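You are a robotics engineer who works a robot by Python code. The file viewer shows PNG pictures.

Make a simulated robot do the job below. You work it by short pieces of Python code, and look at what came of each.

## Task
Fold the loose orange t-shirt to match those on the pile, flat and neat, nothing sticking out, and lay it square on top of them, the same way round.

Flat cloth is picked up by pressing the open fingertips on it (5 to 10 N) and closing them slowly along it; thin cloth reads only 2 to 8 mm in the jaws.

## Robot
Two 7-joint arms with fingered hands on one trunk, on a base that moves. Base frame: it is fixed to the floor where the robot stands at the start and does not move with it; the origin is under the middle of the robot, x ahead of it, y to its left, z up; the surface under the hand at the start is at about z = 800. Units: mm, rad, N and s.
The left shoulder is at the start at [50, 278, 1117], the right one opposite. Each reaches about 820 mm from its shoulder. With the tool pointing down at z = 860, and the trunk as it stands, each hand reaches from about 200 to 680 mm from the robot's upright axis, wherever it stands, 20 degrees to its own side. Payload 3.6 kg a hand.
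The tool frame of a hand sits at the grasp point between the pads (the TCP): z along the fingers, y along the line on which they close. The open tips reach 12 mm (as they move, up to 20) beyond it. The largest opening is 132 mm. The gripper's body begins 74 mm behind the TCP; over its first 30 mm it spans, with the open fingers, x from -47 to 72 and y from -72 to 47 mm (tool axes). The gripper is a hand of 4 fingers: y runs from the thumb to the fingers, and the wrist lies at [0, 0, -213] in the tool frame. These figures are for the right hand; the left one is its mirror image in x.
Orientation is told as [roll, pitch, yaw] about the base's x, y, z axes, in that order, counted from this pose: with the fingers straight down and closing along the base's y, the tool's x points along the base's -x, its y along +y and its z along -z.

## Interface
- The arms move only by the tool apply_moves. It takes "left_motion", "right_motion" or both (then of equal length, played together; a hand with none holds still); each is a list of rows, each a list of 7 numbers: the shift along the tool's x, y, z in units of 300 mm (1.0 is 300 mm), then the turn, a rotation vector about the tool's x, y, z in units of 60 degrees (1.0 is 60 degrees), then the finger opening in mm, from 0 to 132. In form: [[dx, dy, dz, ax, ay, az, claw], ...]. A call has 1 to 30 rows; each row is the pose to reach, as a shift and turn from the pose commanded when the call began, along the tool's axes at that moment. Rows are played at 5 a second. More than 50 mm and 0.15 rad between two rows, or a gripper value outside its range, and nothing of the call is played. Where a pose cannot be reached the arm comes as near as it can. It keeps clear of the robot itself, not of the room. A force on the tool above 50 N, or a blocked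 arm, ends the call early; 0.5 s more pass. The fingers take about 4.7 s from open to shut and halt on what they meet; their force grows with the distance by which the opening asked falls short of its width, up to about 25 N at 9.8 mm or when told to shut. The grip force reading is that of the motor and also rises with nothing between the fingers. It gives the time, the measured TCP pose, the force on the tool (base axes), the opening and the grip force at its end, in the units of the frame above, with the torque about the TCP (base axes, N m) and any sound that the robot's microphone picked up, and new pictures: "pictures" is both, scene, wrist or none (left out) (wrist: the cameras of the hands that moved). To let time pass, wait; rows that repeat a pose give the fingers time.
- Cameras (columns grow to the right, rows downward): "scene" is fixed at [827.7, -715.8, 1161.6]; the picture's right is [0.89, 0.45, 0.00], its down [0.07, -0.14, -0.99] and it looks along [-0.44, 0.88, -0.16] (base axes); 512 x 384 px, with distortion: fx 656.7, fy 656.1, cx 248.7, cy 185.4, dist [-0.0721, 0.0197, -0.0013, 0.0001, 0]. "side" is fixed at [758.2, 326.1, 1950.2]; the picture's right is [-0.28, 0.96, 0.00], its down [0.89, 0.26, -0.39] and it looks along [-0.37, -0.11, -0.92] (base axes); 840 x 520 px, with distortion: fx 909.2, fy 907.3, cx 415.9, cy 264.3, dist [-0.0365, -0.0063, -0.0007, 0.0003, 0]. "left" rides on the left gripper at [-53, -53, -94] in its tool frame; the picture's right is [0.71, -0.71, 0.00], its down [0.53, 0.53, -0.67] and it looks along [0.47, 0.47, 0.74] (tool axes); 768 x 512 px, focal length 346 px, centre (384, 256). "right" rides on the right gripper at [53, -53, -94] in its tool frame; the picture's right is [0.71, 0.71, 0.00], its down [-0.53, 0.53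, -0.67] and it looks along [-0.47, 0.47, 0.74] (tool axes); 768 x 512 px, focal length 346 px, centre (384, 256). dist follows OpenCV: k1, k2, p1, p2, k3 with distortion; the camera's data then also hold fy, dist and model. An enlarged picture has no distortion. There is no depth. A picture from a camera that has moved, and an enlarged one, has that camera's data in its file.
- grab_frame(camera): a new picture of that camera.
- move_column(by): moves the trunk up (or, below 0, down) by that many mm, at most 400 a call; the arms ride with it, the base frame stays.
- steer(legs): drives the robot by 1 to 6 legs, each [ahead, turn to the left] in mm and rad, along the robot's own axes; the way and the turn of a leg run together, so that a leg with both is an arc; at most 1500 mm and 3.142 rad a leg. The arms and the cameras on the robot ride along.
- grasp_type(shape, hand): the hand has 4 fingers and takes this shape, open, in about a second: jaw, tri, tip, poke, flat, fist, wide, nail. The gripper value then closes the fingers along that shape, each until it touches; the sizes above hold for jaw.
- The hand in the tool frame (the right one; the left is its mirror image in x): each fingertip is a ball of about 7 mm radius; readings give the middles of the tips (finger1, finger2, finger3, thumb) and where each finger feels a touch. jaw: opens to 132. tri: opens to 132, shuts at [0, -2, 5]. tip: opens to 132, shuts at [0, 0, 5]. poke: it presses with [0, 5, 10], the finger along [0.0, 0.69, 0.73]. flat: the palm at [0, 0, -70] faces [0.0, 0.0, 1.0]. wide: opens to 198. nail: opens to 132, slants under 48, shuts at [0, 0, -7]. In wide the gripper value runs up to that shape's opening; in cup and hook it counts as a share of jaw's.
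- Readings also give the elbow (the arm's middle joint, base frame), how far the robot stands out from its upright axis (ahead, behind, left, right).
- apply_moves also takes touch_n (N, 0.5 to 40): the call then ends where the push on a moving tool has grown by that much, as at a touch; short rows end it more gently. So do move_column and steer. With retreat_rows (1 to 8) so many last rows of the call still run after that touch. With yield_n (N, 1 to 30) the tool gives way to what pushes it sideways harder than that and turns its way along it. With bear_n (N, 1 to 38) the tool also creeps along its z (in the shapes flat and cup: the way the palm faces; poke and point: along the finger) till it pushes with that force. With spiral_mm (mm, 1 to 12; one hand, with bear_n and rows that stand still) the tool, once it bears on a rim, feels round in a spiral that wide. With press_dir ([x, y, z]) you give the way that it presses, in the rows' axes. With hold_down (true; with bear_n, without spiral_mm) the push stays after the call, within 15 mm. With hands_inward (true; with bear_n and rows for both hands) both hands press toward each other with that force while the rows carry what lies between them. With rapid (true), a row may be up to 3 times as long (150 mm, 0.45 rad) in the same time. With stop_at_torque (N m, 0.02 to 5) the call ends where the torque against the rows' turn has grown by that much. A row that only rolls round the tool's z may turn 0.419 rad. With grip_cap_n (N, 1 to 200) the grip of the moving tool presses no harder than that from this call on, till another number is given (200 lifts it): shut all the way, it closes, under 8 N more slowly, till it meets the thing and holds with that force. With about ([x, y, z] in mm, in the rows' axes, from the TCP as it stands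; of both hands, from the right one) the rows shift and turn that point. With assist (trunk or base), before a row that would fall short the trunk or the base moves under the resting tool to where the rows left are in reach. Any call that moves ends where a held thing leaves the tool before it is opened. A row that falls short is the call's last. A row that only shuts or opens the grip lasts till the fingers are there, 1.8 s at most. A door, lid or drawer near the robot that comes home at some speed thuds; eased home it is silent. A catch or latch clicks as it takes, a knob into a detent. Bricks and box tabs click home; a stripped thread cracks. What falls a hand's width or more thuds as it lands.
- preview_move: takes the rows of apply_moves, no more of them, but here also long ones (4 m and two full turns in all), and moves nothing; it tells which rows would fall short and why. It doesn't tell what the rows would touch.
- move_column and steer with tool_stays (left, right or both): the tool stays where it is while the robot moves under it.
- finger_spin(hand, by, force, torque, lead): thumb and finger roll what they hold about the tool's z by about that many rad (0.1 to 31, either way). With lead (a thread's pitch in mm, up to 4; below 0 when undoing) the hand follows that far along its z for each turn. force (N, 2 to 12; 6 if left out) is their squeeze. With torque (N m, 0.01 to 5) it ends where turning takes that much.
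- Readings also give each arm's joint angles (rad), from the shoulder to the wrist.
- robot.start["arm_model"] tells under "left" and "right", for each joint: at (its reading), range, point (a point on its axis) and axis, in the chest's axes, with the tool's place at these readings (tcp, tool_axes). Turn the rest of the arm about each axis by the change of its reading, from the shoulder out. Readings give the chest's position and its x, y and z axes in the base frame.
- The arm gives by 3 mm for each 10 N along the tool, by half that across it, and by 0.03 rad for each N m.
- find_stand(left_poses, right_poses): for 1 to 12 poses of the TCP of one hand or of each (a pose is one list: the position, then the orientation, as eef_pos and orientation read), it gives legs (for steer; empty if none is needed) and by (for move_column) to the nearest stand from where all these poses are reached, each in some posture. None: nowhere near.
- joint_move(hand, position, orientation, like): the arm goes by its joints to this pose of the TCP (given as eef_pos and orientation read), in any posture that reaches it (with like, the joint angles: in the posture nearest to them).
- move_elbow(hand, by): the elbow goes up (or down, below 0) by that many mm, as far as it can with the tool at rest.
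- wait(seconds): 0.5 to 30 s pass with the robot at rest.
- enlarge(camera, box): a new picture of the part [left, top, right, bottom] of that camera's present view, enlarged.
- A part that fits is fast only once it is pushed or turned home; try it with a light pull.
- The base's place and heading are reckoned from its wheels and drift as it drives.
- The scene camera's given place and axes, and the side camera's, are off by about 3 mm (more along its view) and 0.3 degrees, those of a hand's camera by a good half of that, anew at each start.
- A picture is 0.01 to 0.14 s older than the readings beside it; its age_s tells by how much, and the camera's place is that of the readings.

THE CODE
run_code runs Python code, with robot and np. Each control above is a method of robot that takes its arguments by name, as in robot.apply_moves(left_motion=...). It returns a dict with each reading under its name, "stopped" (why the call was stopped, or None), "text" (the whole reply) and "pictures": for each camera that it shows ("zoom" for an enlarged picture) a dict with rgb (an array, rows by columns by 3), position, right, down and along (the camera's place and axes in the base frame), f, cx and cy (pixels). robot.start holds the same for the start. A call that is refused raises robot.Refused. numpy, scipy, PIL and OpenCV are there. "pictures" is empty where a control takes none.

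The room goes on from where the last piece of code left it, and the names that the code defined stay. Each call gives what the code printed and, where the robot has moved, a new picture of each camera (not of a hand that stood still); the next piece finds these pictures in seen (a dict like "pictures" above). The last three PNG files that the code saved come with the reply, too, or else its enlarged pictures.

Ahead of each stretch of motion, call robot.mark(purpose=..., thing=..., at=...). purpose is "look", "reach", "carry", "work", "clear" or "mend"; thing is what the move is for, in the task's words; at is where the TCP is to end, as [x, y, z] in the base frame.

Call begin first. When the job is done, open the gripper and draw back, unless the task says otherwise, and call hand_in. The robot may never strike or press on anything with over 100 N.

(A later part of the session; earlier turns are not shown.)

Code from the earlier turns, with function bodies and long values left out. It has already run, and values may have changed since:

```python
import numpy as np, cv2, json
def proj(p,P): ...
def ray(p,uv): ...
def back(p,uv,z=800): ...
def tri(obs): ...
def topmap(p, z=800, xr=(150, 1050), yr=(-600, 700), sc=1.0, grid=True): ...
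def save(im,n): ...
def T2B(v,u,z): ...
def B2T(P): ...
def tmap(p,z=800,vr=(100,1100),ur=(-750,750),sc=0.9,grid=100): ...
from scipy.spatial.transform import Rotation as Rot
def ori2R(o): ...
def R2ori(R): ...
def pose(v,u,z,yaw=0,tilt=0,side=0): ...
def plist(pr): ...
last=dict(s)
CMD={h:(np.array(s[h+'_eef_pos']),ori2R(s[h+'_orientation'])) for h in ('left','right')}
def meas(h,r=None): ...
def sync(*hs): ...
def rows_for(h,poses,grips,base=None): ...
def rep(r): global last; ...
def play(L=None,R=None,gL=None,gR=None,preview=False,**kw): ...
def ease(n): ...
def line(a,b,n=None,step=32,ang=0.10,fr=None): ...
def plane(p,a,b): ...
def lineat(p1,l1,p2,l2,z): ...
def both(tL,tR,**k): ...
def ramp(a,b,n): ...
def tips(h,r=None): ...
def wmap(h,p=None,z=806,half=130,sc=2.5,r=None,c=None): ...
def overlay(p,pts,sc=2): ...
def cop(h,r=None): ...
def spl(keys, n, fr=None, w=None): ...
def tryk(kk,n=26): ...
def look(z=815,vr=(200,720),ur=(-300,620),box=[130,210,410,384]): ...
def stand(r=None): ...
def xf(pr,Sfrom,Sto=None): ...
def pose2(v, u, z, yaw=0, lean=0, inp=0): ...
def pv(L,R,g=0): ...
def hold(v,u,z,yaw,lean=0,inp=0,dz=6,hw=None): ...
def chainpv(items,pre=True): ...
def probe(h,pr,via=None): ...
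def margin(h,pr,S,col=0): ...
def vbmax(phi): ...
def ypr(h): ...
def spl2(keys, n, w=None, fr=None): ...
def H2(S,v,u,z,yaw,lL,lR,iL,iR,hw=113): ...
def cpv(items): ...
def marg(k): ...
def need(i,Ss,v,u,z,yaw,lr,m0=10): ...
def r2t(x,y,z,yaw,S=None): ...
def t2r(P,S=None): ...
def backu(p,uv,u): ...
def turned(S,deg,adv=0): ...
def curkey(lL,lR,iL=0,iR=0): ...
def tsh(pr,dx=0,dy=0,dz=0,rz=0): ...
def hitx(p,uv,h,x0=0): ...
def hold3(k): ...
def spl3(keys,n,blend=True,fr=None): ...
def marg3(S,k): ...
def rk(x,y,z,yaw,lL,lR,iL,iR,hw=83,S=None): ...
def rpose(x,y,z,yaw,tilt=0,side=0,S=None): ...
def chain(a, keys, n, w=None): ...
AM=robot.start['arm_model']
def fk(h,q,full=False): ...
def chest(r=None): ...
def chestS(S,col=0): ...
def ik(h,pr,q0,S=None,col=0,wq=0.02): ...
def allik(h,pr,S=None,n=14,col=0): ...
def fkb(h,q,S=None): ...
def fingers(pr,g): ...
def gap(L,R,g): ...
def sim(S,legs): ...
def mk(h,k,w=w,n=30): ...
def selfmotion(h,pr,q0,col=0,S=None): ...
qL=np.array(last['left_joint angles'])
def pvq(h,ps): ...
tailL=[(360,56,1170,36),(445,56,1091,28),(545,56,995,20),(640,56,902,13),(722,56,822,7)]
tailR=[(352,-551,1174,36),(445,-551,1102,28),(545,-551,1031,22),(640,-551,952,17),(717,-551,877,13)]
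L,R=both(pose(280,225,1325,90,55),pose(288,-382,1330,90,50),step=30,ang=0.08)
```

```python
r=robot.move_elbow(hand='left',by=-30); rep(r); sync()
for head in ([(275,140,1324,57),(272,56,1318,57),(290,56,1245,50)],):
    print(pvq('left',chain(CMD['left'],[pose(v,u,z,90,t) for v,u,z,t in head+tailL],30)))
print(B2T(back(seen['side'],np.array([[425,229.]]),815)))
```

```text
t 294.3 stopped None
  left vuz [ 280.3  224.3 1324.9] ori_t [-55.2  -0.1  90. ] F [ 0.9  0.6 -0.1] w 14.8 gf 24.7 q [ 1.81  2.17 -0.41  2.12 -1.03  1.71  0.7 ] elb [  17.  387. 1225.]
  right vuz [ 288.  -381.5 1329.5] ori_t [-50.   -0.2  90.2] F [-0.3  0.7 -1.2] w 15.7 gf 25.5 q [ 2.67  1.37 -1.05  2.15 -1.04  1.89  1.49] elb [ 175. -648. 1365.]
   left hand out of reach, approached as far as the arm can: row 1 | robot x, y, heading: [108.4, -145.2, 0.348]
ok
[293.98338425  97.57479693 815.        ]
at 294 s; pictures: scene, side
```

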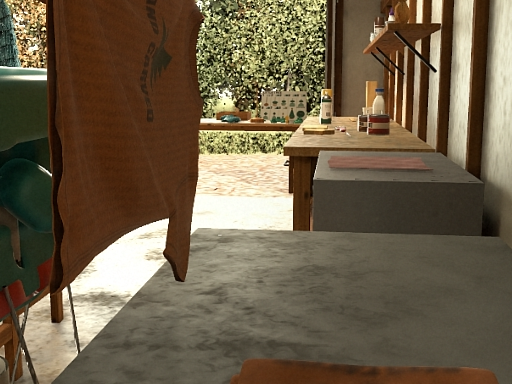

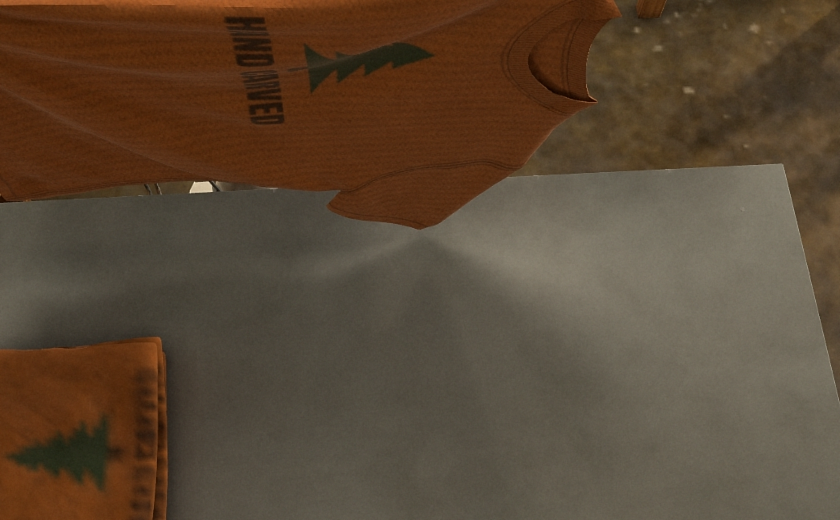

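```python
S=stand()
L=chain(CMD['left'],[pose(285,130,1310,90,55),pose(290,56,1232,90,46)],12); R=chain(CMD['right'],[pose(288,-477,1315,90,50),pose(290,-551,1238,90,46)],12)
L2=chain(L[-1],[pose(v,u,z,90,t) for v,u,z,t in tailL],18); R2=chain(R[-1],[pose(v,u,z,90,t) for v,u,z,t in tailR],18)
if pv(L+L2,R+R2,0):
    robot.mark(purpose='carry',thing='orange t-shirt',at=[float(x) for x in L[-1][0]])
    r=robot.steer(legs=[[-100,0]]); rep(r); sync(); S1=stand(); print(S1)
    L=chain(CMD['left'],[xf(pose(285,130,1310,90,55),S,S1),xf(pose(290,56,1232,90,46),S,S1)],12); R=chain(CMD['right'],[xf(pose(288,-477,1315,90,50),S,S1),xf(pose(290,-551,1238,90,46),S,S1)],12)
    r=play(L,R,0,0)
    r=robot.steer(legs=[[100,0]]); rep(r); sync(); print(stand())
    look(z=803,vr=(150,720),ur=(-480,300),box=[0,150,330,384])
```

```text
every row is in reach
t 296.8 stopped None
  left vuz [ 181.2  224.2 1324.6] ori_t [-55.1  -0.1  90.3] F [ 1.5  0.7 -0.7] w 14.8 gf 24.8 q [ 1.81  2.17 -0.41  2.12 -1.03  1.71  0.7 ] elb [ -83.  386. 1225.]
  right vuz [ 190.2 -382.4 1330.3] ori_t [-50.   -0.2  90.3] F [ 0.3  1.1 -1.1] w 15.7 gf 25.1 q [ 2.67  1.38 -1.05  2.15 -1.04  1.89  1.49] elb [  77. -649. 1364.]
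   robot x, y, heading: [16.0, -181.7, 0.352]
[ -45.57044247 -176.61886868    0.66811439]
t 299.8 stopped None
  left vuz [ 189.3   53.6 1232. ] ori_t [-46.    0.   90.2] F [ 1.2  0.4 -0.2] w 14.8 gf 25.0 q [ 2.32  1.45 -0.77  2.47 -1.    1.82  1.66] elb [  96.  330. 1321.]
  right vuz [ 192.2 -553.1 1237.1] ori_t [-46.2   0.2  90. ] F [-0.   1.1 -1. ] w 15.7 gf 25.0 q [ 2.45  2.15 -1.08  2.4  -1.04  1.79  0.88] elb [ -42. -752. 1192.]
   left joints allow a turn about the tool's z of: [4.712, -1.396] | right joints allow a turn about the tool's z of: [2.094, -3.84] | robot x, y, heading: [16.2, -181.6, 0.352]
t 301.5 stopped None
  left vuz [ 288.7   55.1 1232. ] ori_t [-46.1   0.   90.3] F [ 1.1  1.  -0.5] w 14.8 gf 25.6 q [ 2.32  1.45 -0.77  2.47 -1.    1.82  1.66] elb [ 195.  331. 1321.]
  right vuz [ 292.4 -551.5 1237.8] ori_t [-46.2   0.2  90.1] F [-0.5  1.1 -1.5] w 15.7 gf 24.7 q [ 2.45  2.15 -1.08  2.39 -1.04  1.79  0.88] elb [  60. -751. 1192.]
   robot x, y, heading: [110.2, -146.6, 0.359]
[  54.94300675 -174.97675848    1.06918485]
at 303 s; pictures: scene, right, left, side, m.png, z.png
```

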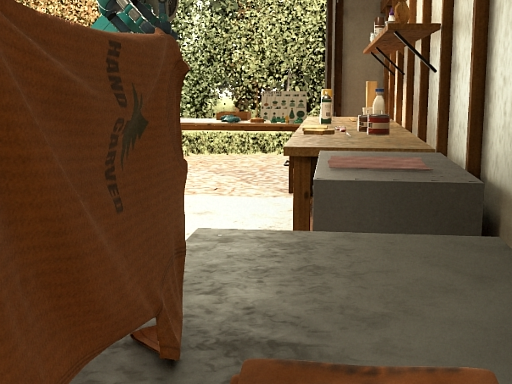

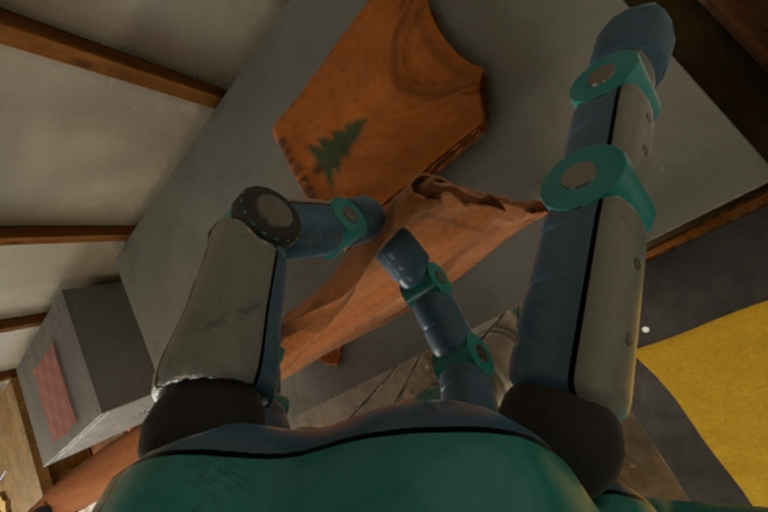

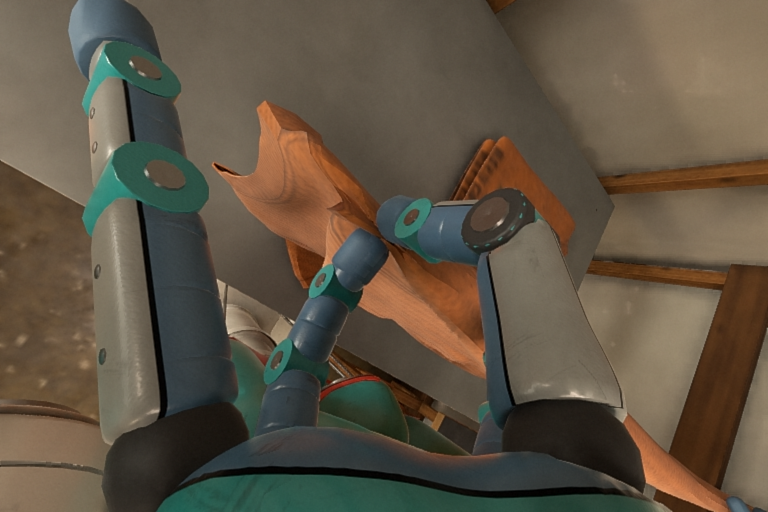

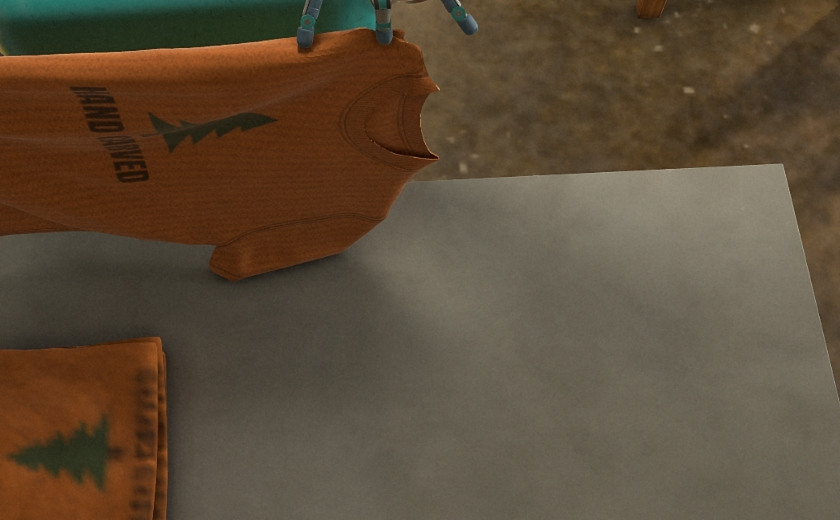

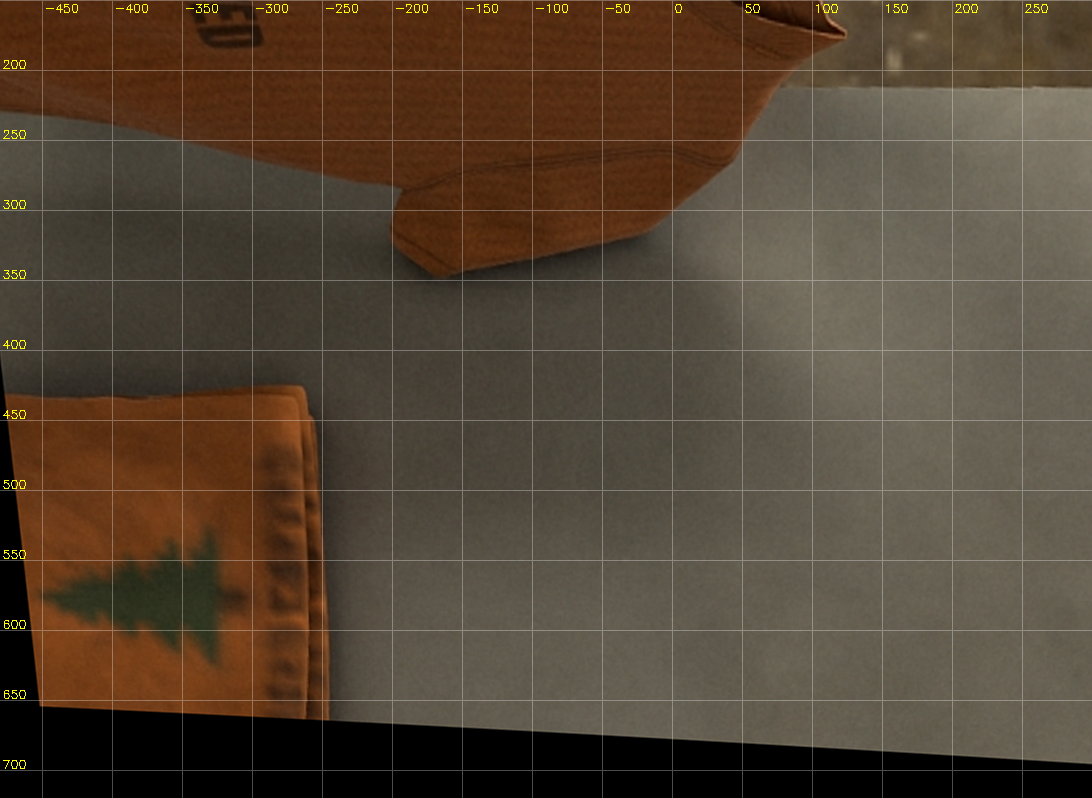

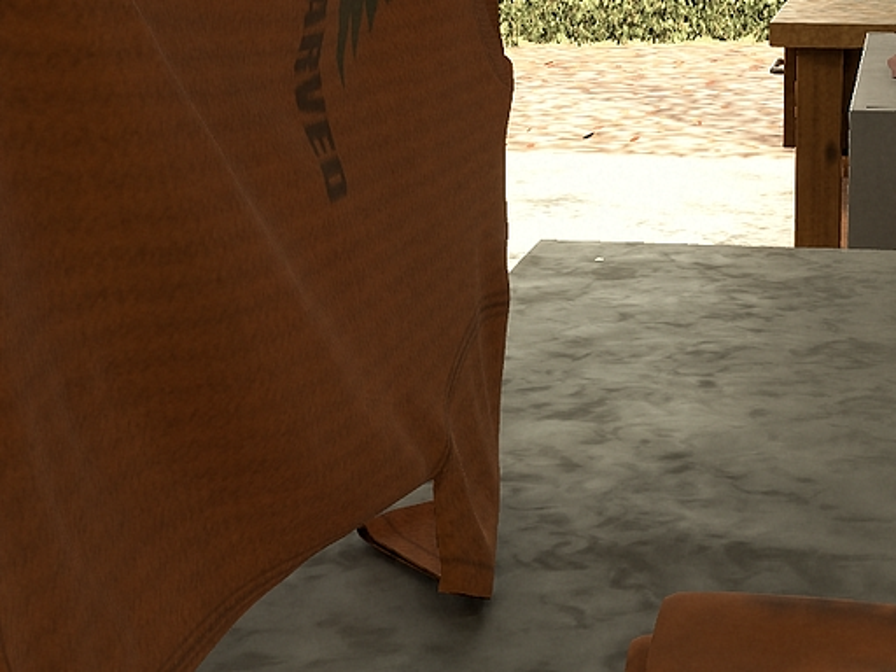

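```python
z1=robot.enlarge(camera='scene',box=[100,290,220,380])['pictures']['zoom']; im=np.clip((z1['rgb']/255.)**0.6*255,0,255).astype(np.uint8); save(cv2.resize(im,None,fx=2,fy=2,interpolation=cv2.INTER_CUBIC),'z.png')
print(B2T(back(seen['scene'],np.array([[131,338.],[160,357],[180,362]]),802)).round(0))
print(B2T(back(seen['left'],np.array([[296,288.],[287,240],[305,289]]),800)).round(0), B2T(back(seen['right'],np.array([[334,367.],[341,346]]),806)).round(0))
print(backu(seen['scene'],np.array([[159,321.],[186,257]]),-180).round(0), backu(seen['scene'],np.array([[186,257]]),40).round(0))
```

```text
[[ 265. -101.  802.]
 [ 322. -159.  802.]
 [ 352. -171.  802.]]
[[262. -78. 800.]
 [317. -24. 800.]
 [268. -92. 800.]] [[ 267.  -81.  806.]
 [ 296. -123.  806.]]
[[ 328. -180.  860.]
 [ 365. -180.  946.]] [[314.  40. 884.]]
at 305 s; pictures: z.png
```

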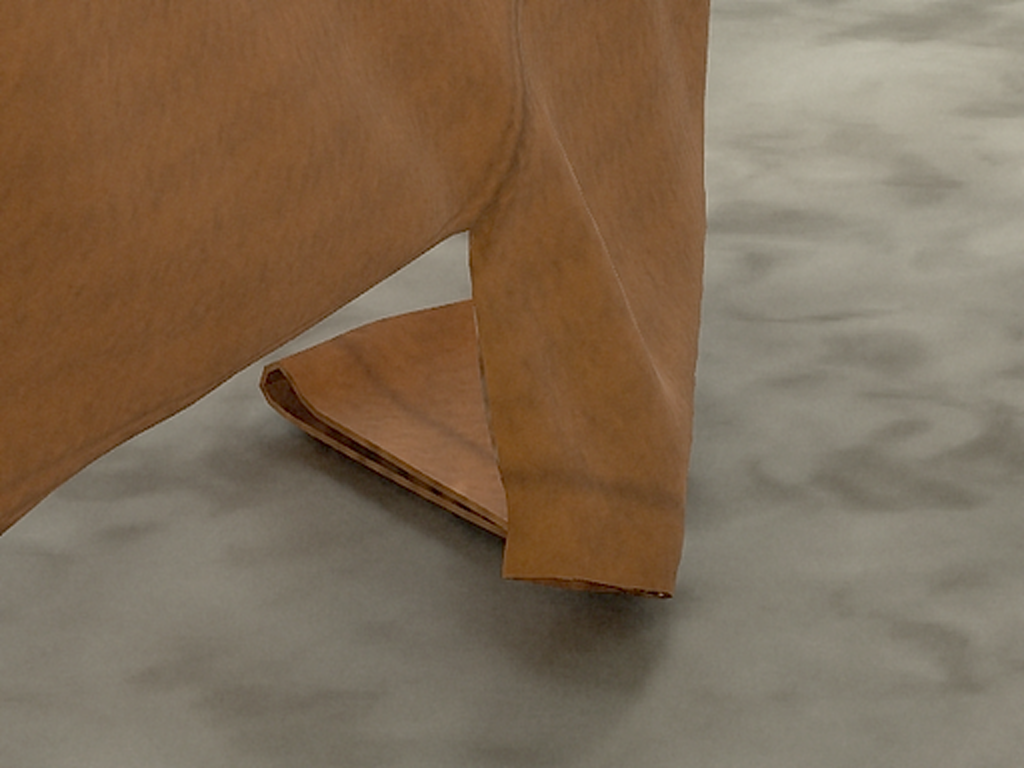

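```python
L,R=both(pose(268,56,1196,90,44),pose(280,-551,1212,90,44),step=9)
if pv(L,R,0):
    r=play(L,R,0,0,pictures='both')
    z1=robot.enlarge(camera='scene',box=[60,270,240,384])['pictures']['zoom']; im=np.clip((z1['rgb']/255.)**0.6*255,0,255).astype(np.uint8); save(cv2.resize(im,None,fx=2,fy=2,interpolation=cv2.INTER_CUBIC),'z.png')
    save(tmap(r['pictures']['left'],z=800,vr=(150,450),ur=(-250,150),sc=2,grid=50),'w.png')
```

```text
left hand would fall short: row 3, 4, 5 (row 3: joint 4, 6 at its end (1 is at the shoulder); short by 6.0 mm and 0.0 rad; another posture of the arm reaches the last pose; with assist the robot looks for a place from which the rows are in reach)
at 305 s; pictures: scene, side
```

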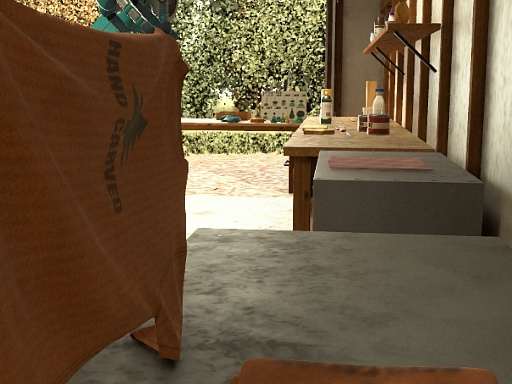

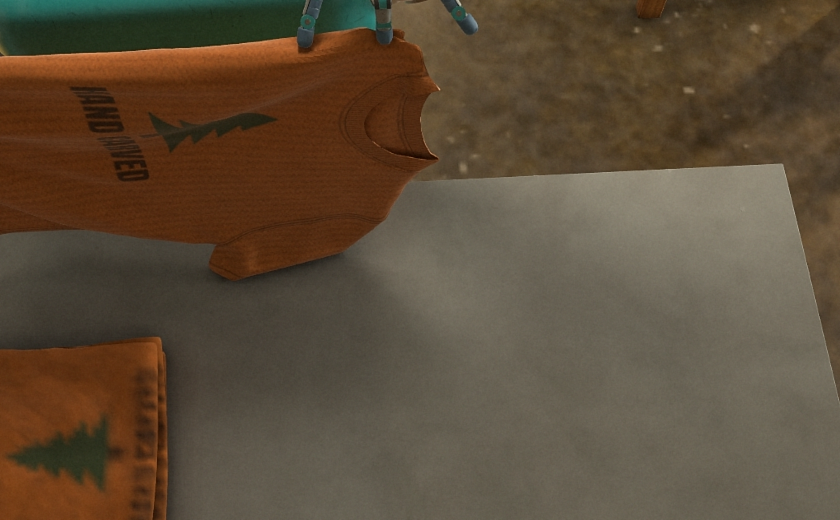

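```python
r=robot.steer(legs=[[-60,0]],touch_n=15); rep(r); sync(); print(stand())
pl=robot.grab_frame(camera='left')['pictures']['left']
z1=robot.enlarge(camera='scene',box=[40,270,220,384])['pictures']['zoom']; im=np.clip((z1['rgb']/255.)**0.6*255,0,255).astype(np.uint8); save(cv2.resize(im,None,fx=2,fy=2,interpolation=cv2.INTER_CUBIC),'z.png')
save(tmap(pl,z=800,vr=(150,450),ur=(-250,150),sc=2,grid=50),'w.png')
```

```text
t 306.9 stopped None
  left vuz [ 227.9   54.8 1232. ] ori_t [-46.1   0.   90.3] F [ 1.1  0.4 -0.8] w 14.8 gf 24.6 q [ 2.32  1.45 -0.77  2.47 -1.    1.82  1.66] elb [ 134.  331. 1321.]
  right vuz [ 231.6 -552.3 1238. ] ori_t [-46.2   0.2  90.1] F [-0.3  1.  -1.3] w 15.7 gf 25.1 q [ 2.45  2.15 -1.08  2.39 -1.04  1.79  0.88] elb [-1.000e+00 -7.510e+02  1.192e+03]
   robot x, y, heading: [52.2, -165.6, 0.355]
[  -6.07253005 -173.52614898    0.84000173]
at 307 s; pictures: scene, right, left, side, z.png, w.png
```

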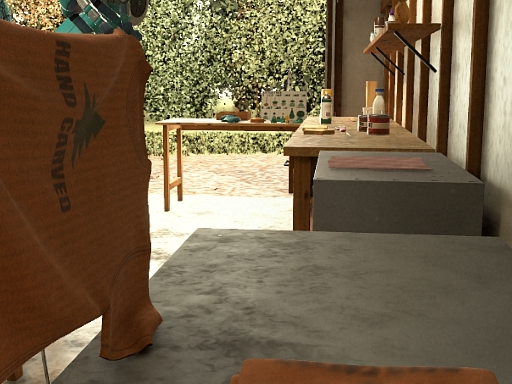

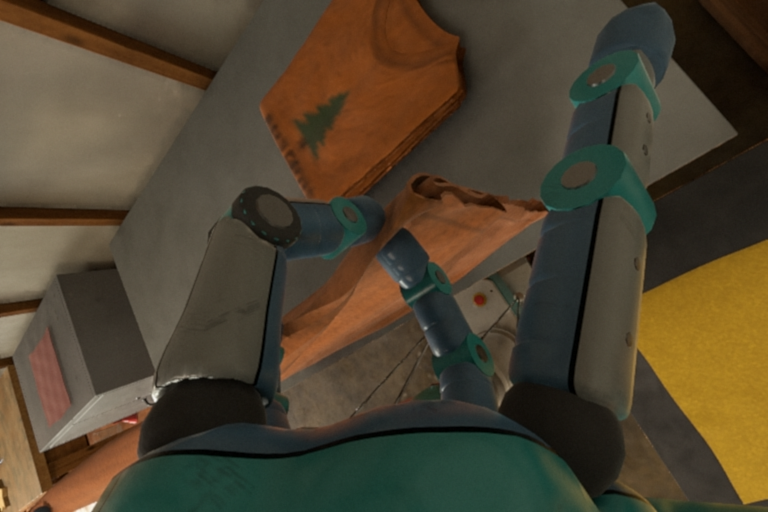

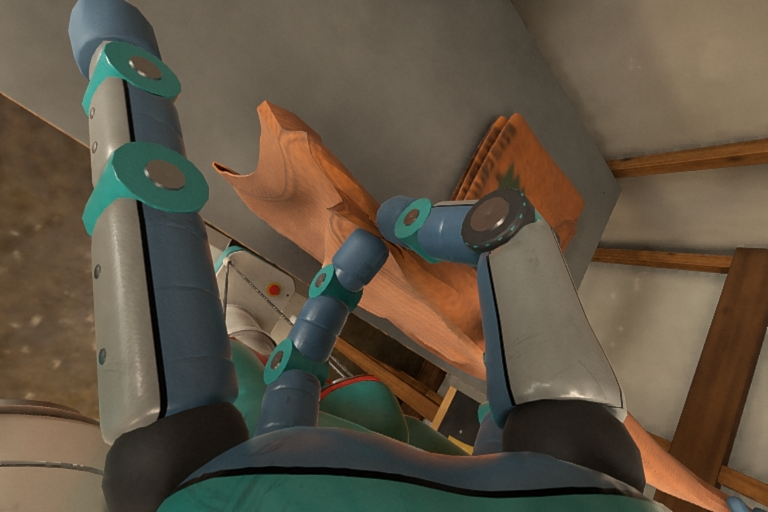

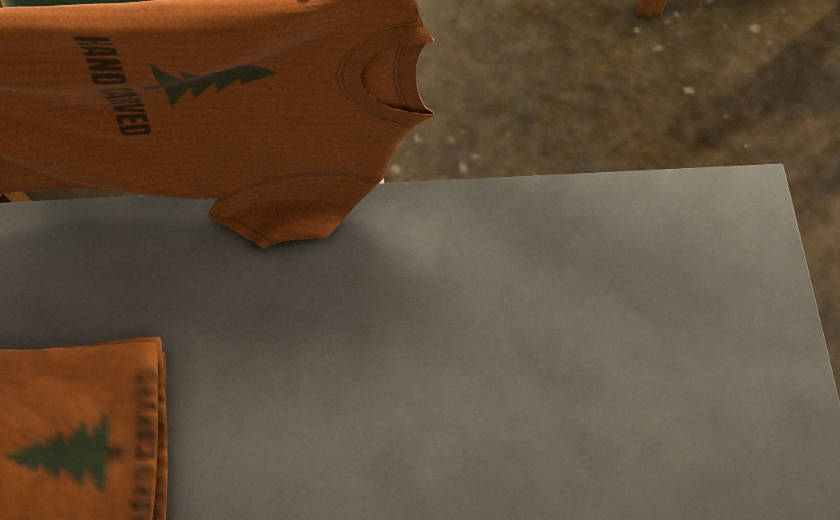

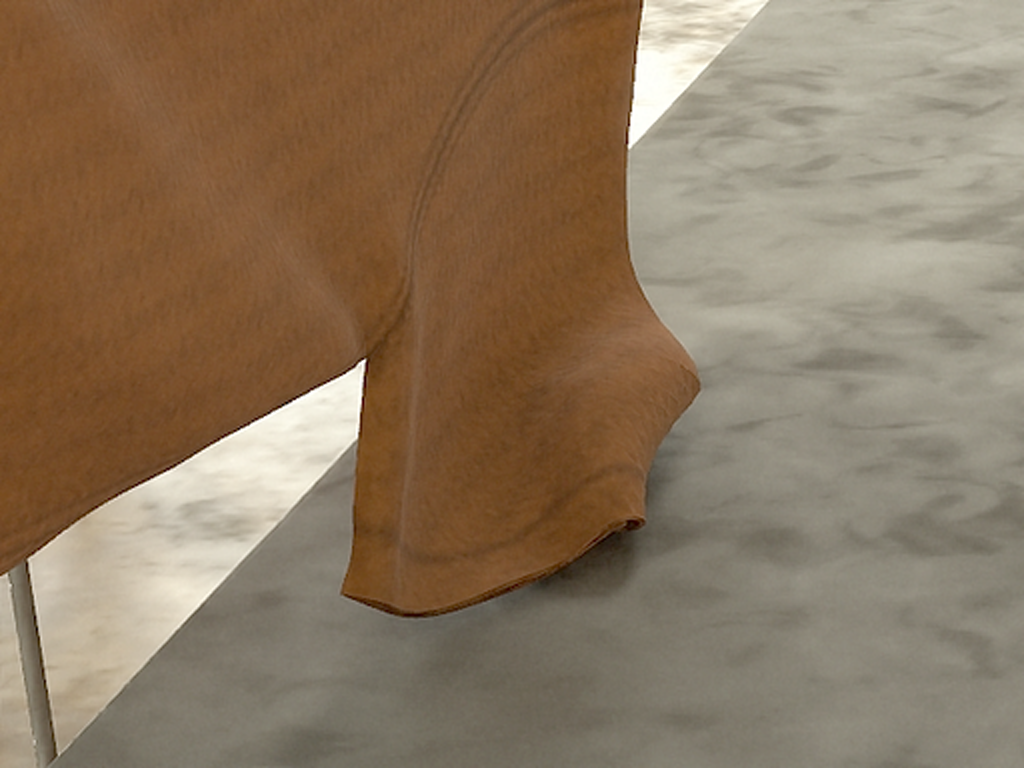

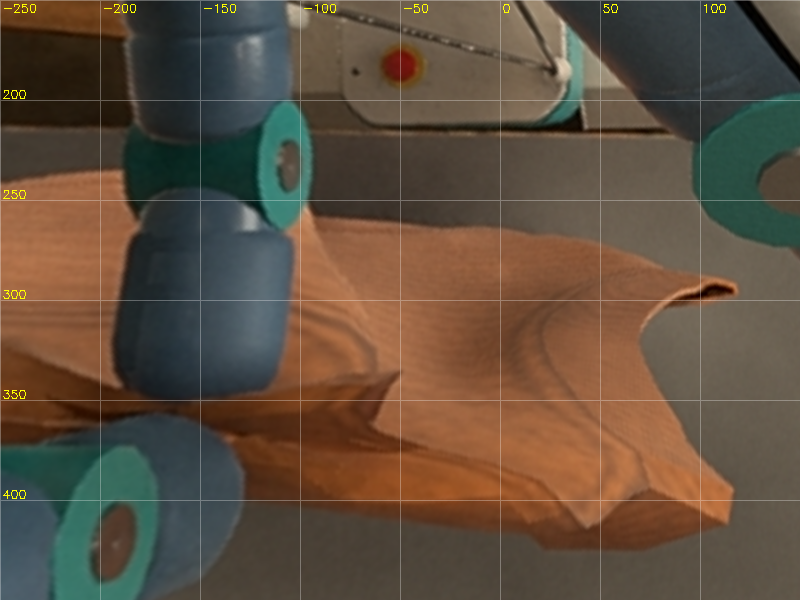

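```python
L,R=both(pose(211,56,1332,90,58),pose(218,-551,1335,90,58),step=14)
if pv(L,R,0):
    robot.mark(purpose='mend',thing='sleeve of the orange t-shirt',at=[float(x) for x in L[-1][0]])
    r=play(L,R,0,0)
    look(z=803,vr=(150,720),ur=(-480,300),box=[0,220,240,384])
```

```text
every row is in reach
t 310.4 stopped None
  left vuz [ 211.4   55.8 1331.4] ori_t [-57.9   0.   90.2] F [ 1.   0.5 -0.7] w 14.8 gf 25.2 q [ 2.59  1.43 -0.87  2.25 -1.09  1.93  1.51] elb [ 103.  318. 1349.]
  right vuz [ 218.1 -550.3 1334.6] ori_t [-57.8   0.   90.2] F [-0.1  1.2 -1.5] w 15.9 gf 24.5 q [ 2.52  1.97 -0.92  2.18 -1.12  1.91  0.9 ] elb [  30. -744. 1233.]
   left joints allow a turn about the tool's z of: [4.538, -1.571] | right joints allow a turn about the tool's z of: [2.094, -3.84] | robot x, y, heading: [52.4, -165.5, 0.355]
at 311 s; pictures: scene, right, left, side, m.png, z.png
```

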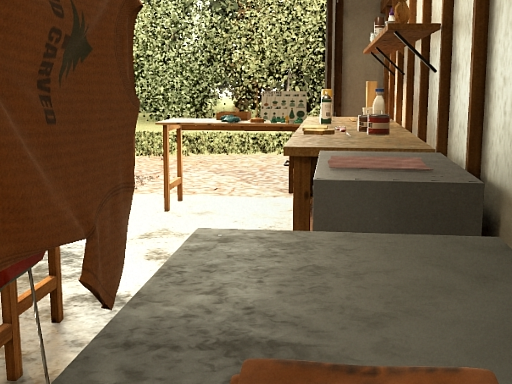

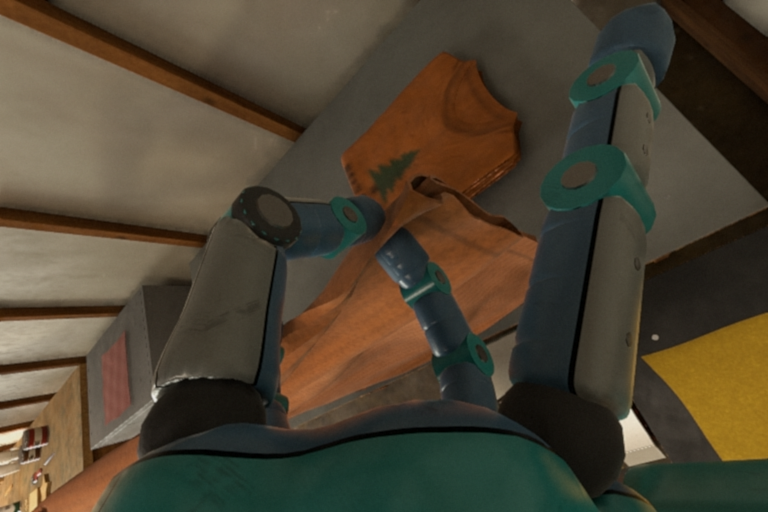

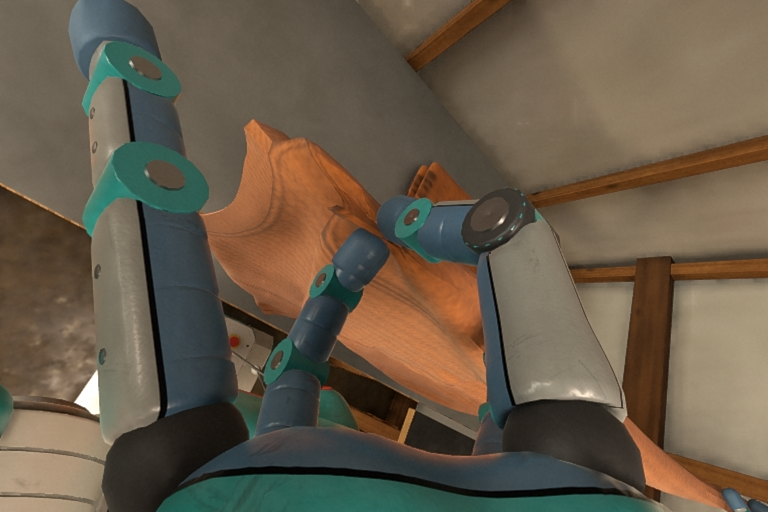

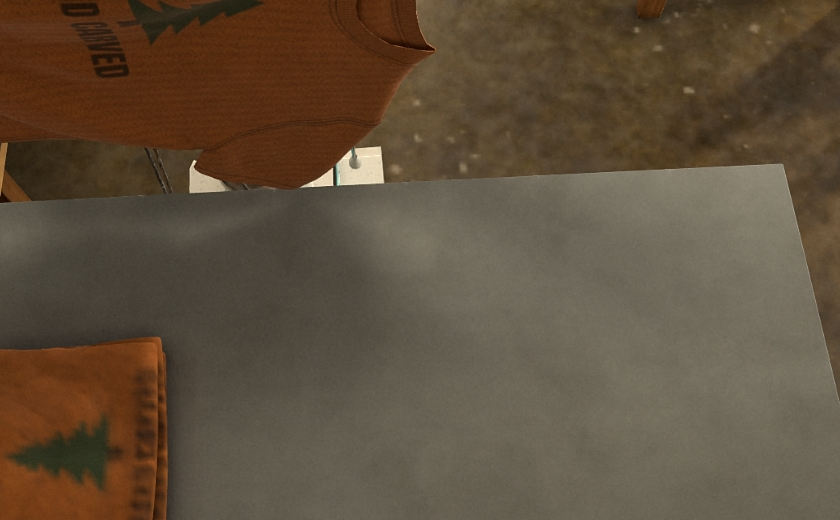

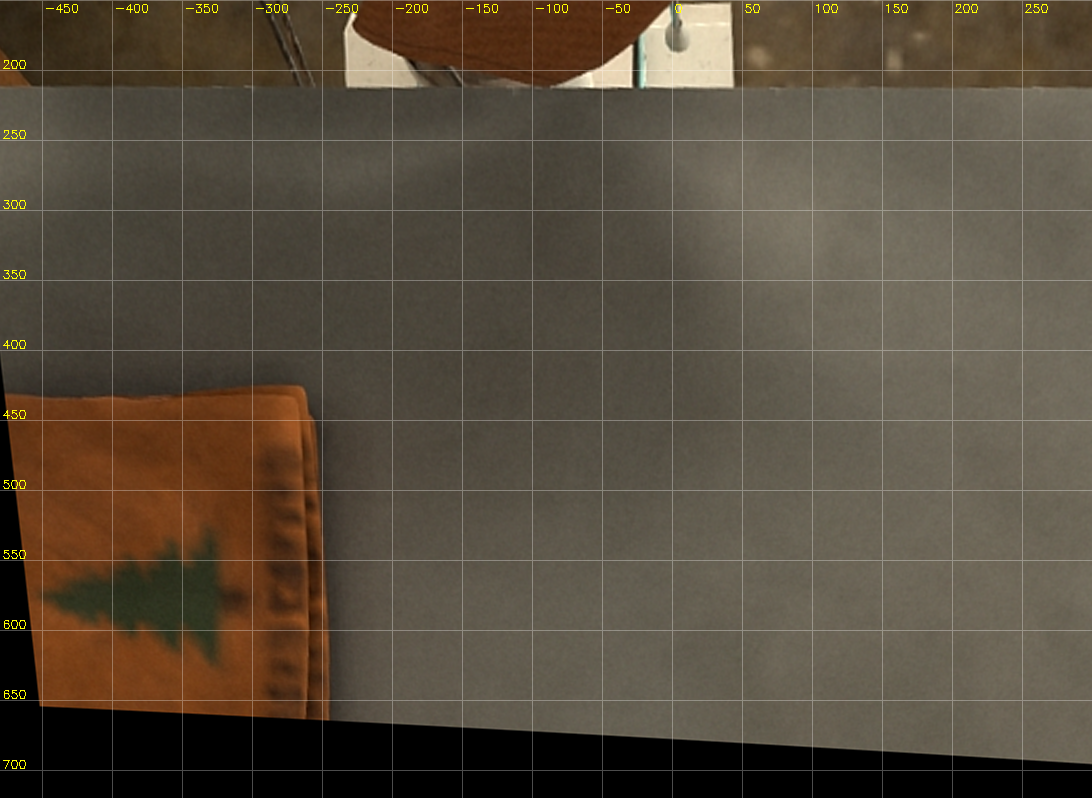

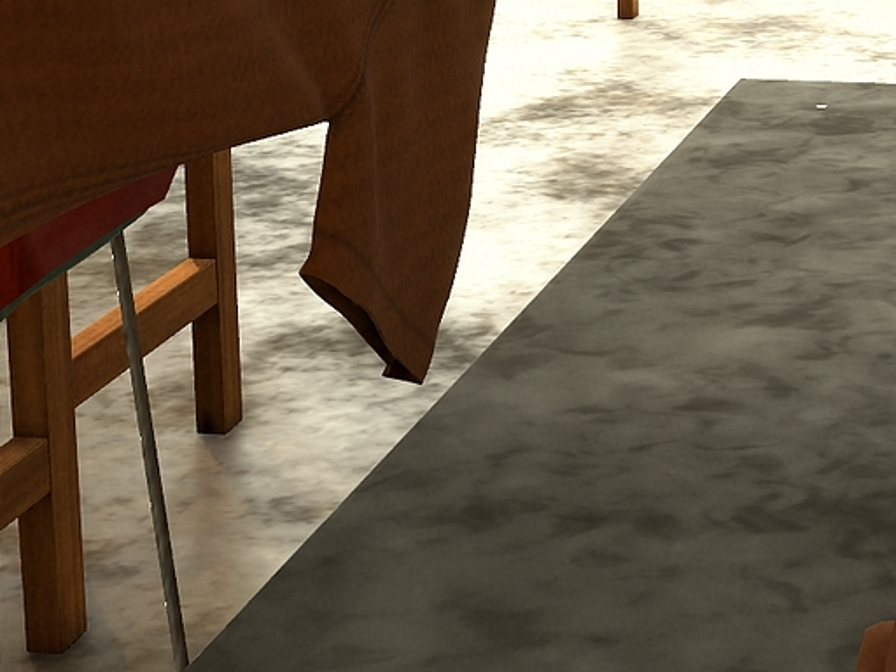

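```python
kL=[(219,56,1300,56),(247,56,1260,50),(300,56,1218,43),(368,56,1160,35),(450,56,1086,29),(548,56,992,24),(630,56,912,22)]
kR=[(223,-551,1303,56),(247,-551,1262,50),(296,-551,1218,43),(358,-551,1166,35),(448,-551,1100,29),(548,-551,1028,24),(630,-551,960,22)]
w=[45,55,67,89,110,135,115]
L=mk('left',kL,w); R=mk('right',kR,w)
if pv(L,R,0):
    robot.mark(purpose='carry',thing='orange t-shirt, hem half onto the pile',at=[float(x) for x in T2B(722,56,822)])
    r=play(L,R,0,0)
    r=robot.steer(legs=[[60,0]],tool_stays='both'); rep(r); sync(); print(stand())
    look(z=815,vr=(150,720),ur=(-480,300),box=[60,150,512,384])
```

```text
every row is in reach
t 317.6 stopped None
  left vuz [630.3  55.5 910.7] ori_t [-22.    0.2  89.8] F [ 0.4  0.4 -0.3] w 13.9 gf 24.9 q [ 1.57  0.84 -1.46  1.32 -1.71  1.15  0.85] elb [ 324.  234. 1148.]
  right vuz [ 631.3 -551.   959.7] ori_t [-22.   0.  90.] F [-0.8  1.1 -0.9] w 15.4 gf 24.8 q [ 1.67  1.16 -1.66  1.3  -1.44  1.07  0.5 ] elb [ 280. -647. 1195.]
   left joints allow a turn about the tool's z of: [3.84, -2.094] | right joints allow a turn about the tool's z of: [2.443, -3.491] | robot x, y, heading: [52.4, -165.5, 0.355]
t 319.8 stopped None
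  left vuz [631.8  54.3 911.1] ori_t [-21.9  -0.1  89.6] F [ 0.3  0.2 -0.4] w 13.9 gf 24.8 q [ 1.56  0.97 -1.47  1.64 -1.78  1.18  1.05] elb [ 364.  271. 1159.]
  right vuz [ 630.2 -552.8  959.8] ori_t [-22.    0.1  89.8] F [-0.3  0.7 -0.7] w 15.4 gf 25.1 q [ 1.7   1.34 -1.67  1.63 -1.52  1.06  0.67] elb [ 296. -685. 1208.]
   robot x, y, heading: [109.8, -147.6, 0.346]
[  54.2321433  -175.78587723    0.32433971]
at 320 s; pictures: scene, right, left, side, m.png, z.png
```

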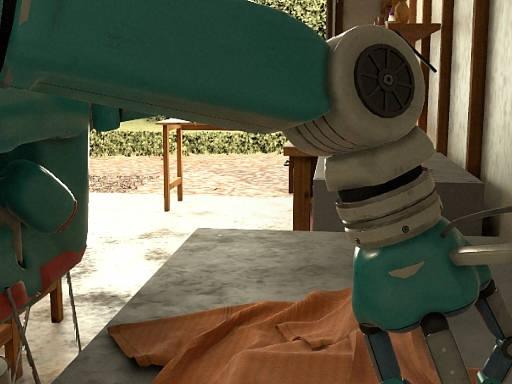

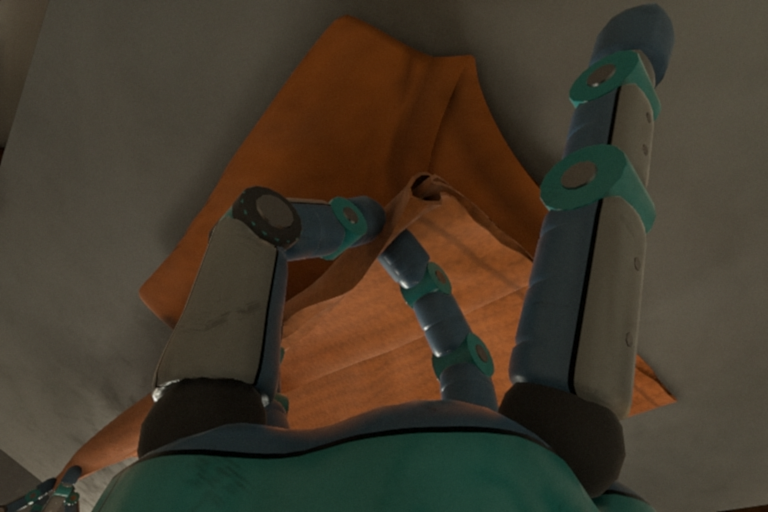

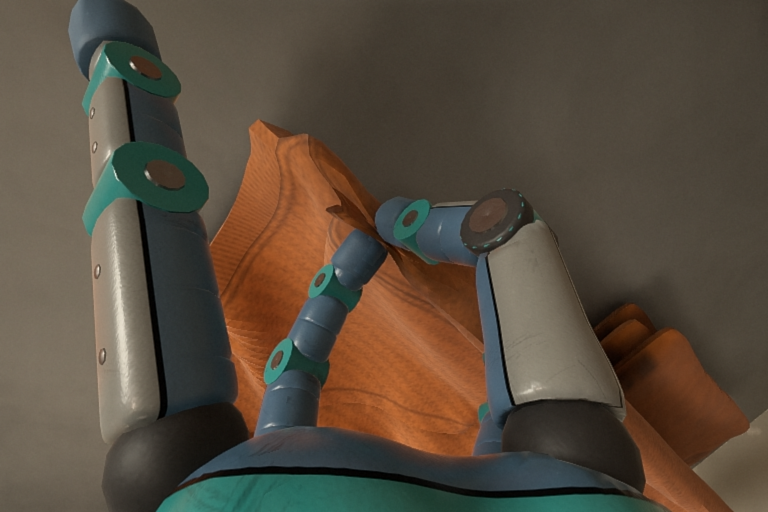

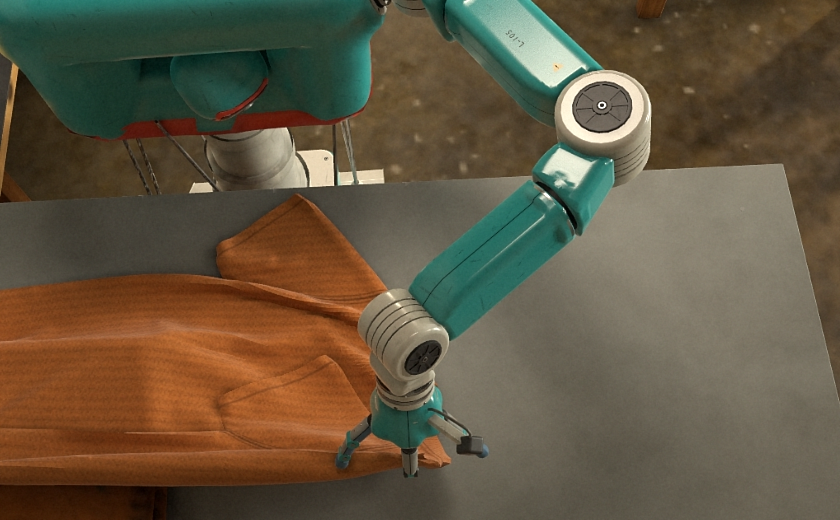

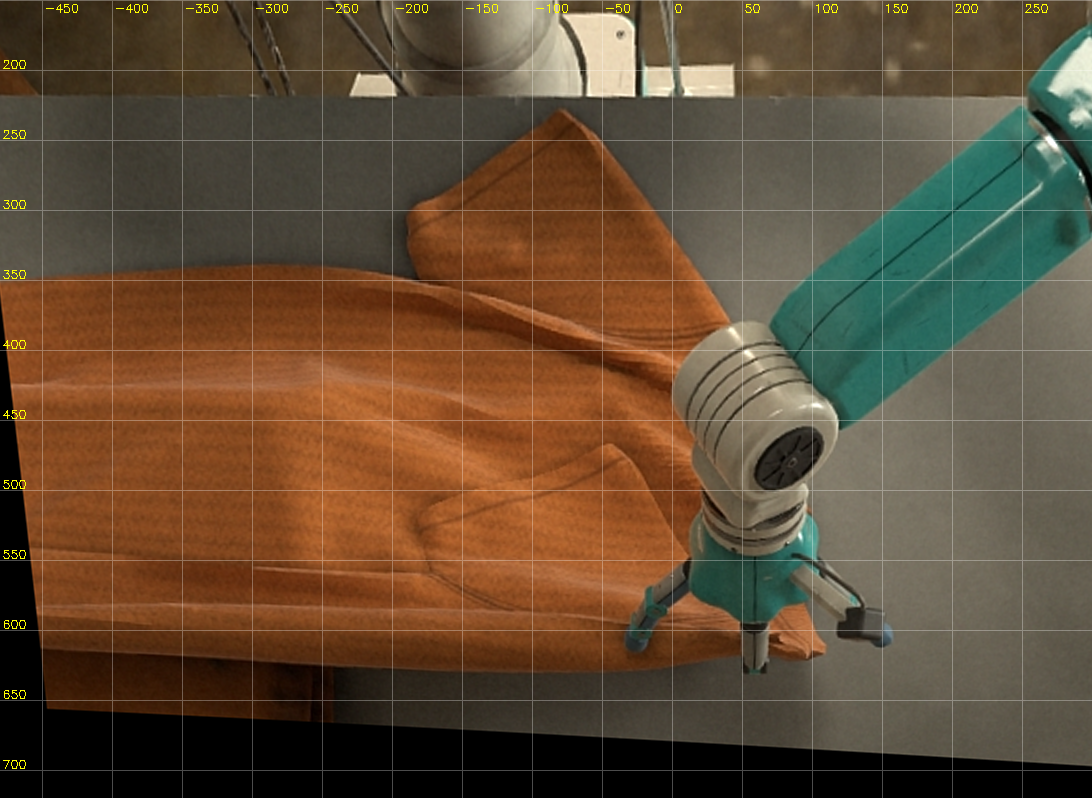

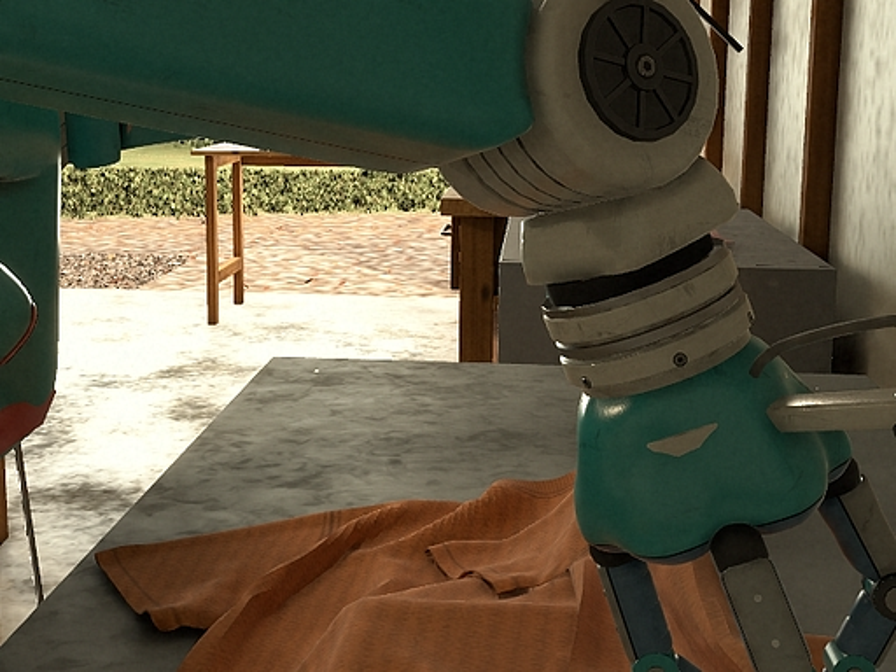

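```python
L=chain(CMD['left'],[pose(684,56,862,90,14),pose(724,56,820,90,7)],9); R=chain(CMD['right'],[pose(682,-551,912,90,17),pose(719,-551,877,90,12)],9)
if pv(L,R,0):
    r=play(L,R,0,0,pictures='wrist')
    a=wmap('right',r['pictures']['right'],z=852,half=150,sc=2.2); b=wmap('left',r['pictures']['left'],z=803,half=150,sc=2.2)
    save(np.hstack([a,b]),'w.png')
    look(z=815,vr=(150,720),ur=(-480,300),box=[60,200,512,384])
```

```text
every row is in reach
t 322.7 stopped None
  left vuz [723.5  55.6 819.9] ori_t [-7.3  0.  89.8] F [-0.5 -0.7 -0.3] w 13.9 gf 25.5 q [ 1.48  0.34 -1.42  0.34 -1.5   1.28  0.26] elb [ 413.  100. 1077.]
  right vuz [ 718.8 -551.1  877.6] ori_t [-12.    0.1  90. ] F [-1.4  1.1 -0.1] w 15.4 gf 25.2 q [ 1.52  0.86 -1.62  0.8  -1.32  1.18  0.24] elb [ 390. -586. 1134.]
   left joints allow a turn about the tool's z of: [3.142, -2.793] | right joints allow a turn about the tool's z of: [2.793, -3.142] | robot x, y, heading: [109.6, -147.7, 0.346]
at 323 s; pictures: scene, right, left, side, w.png, m.png, z.png
```

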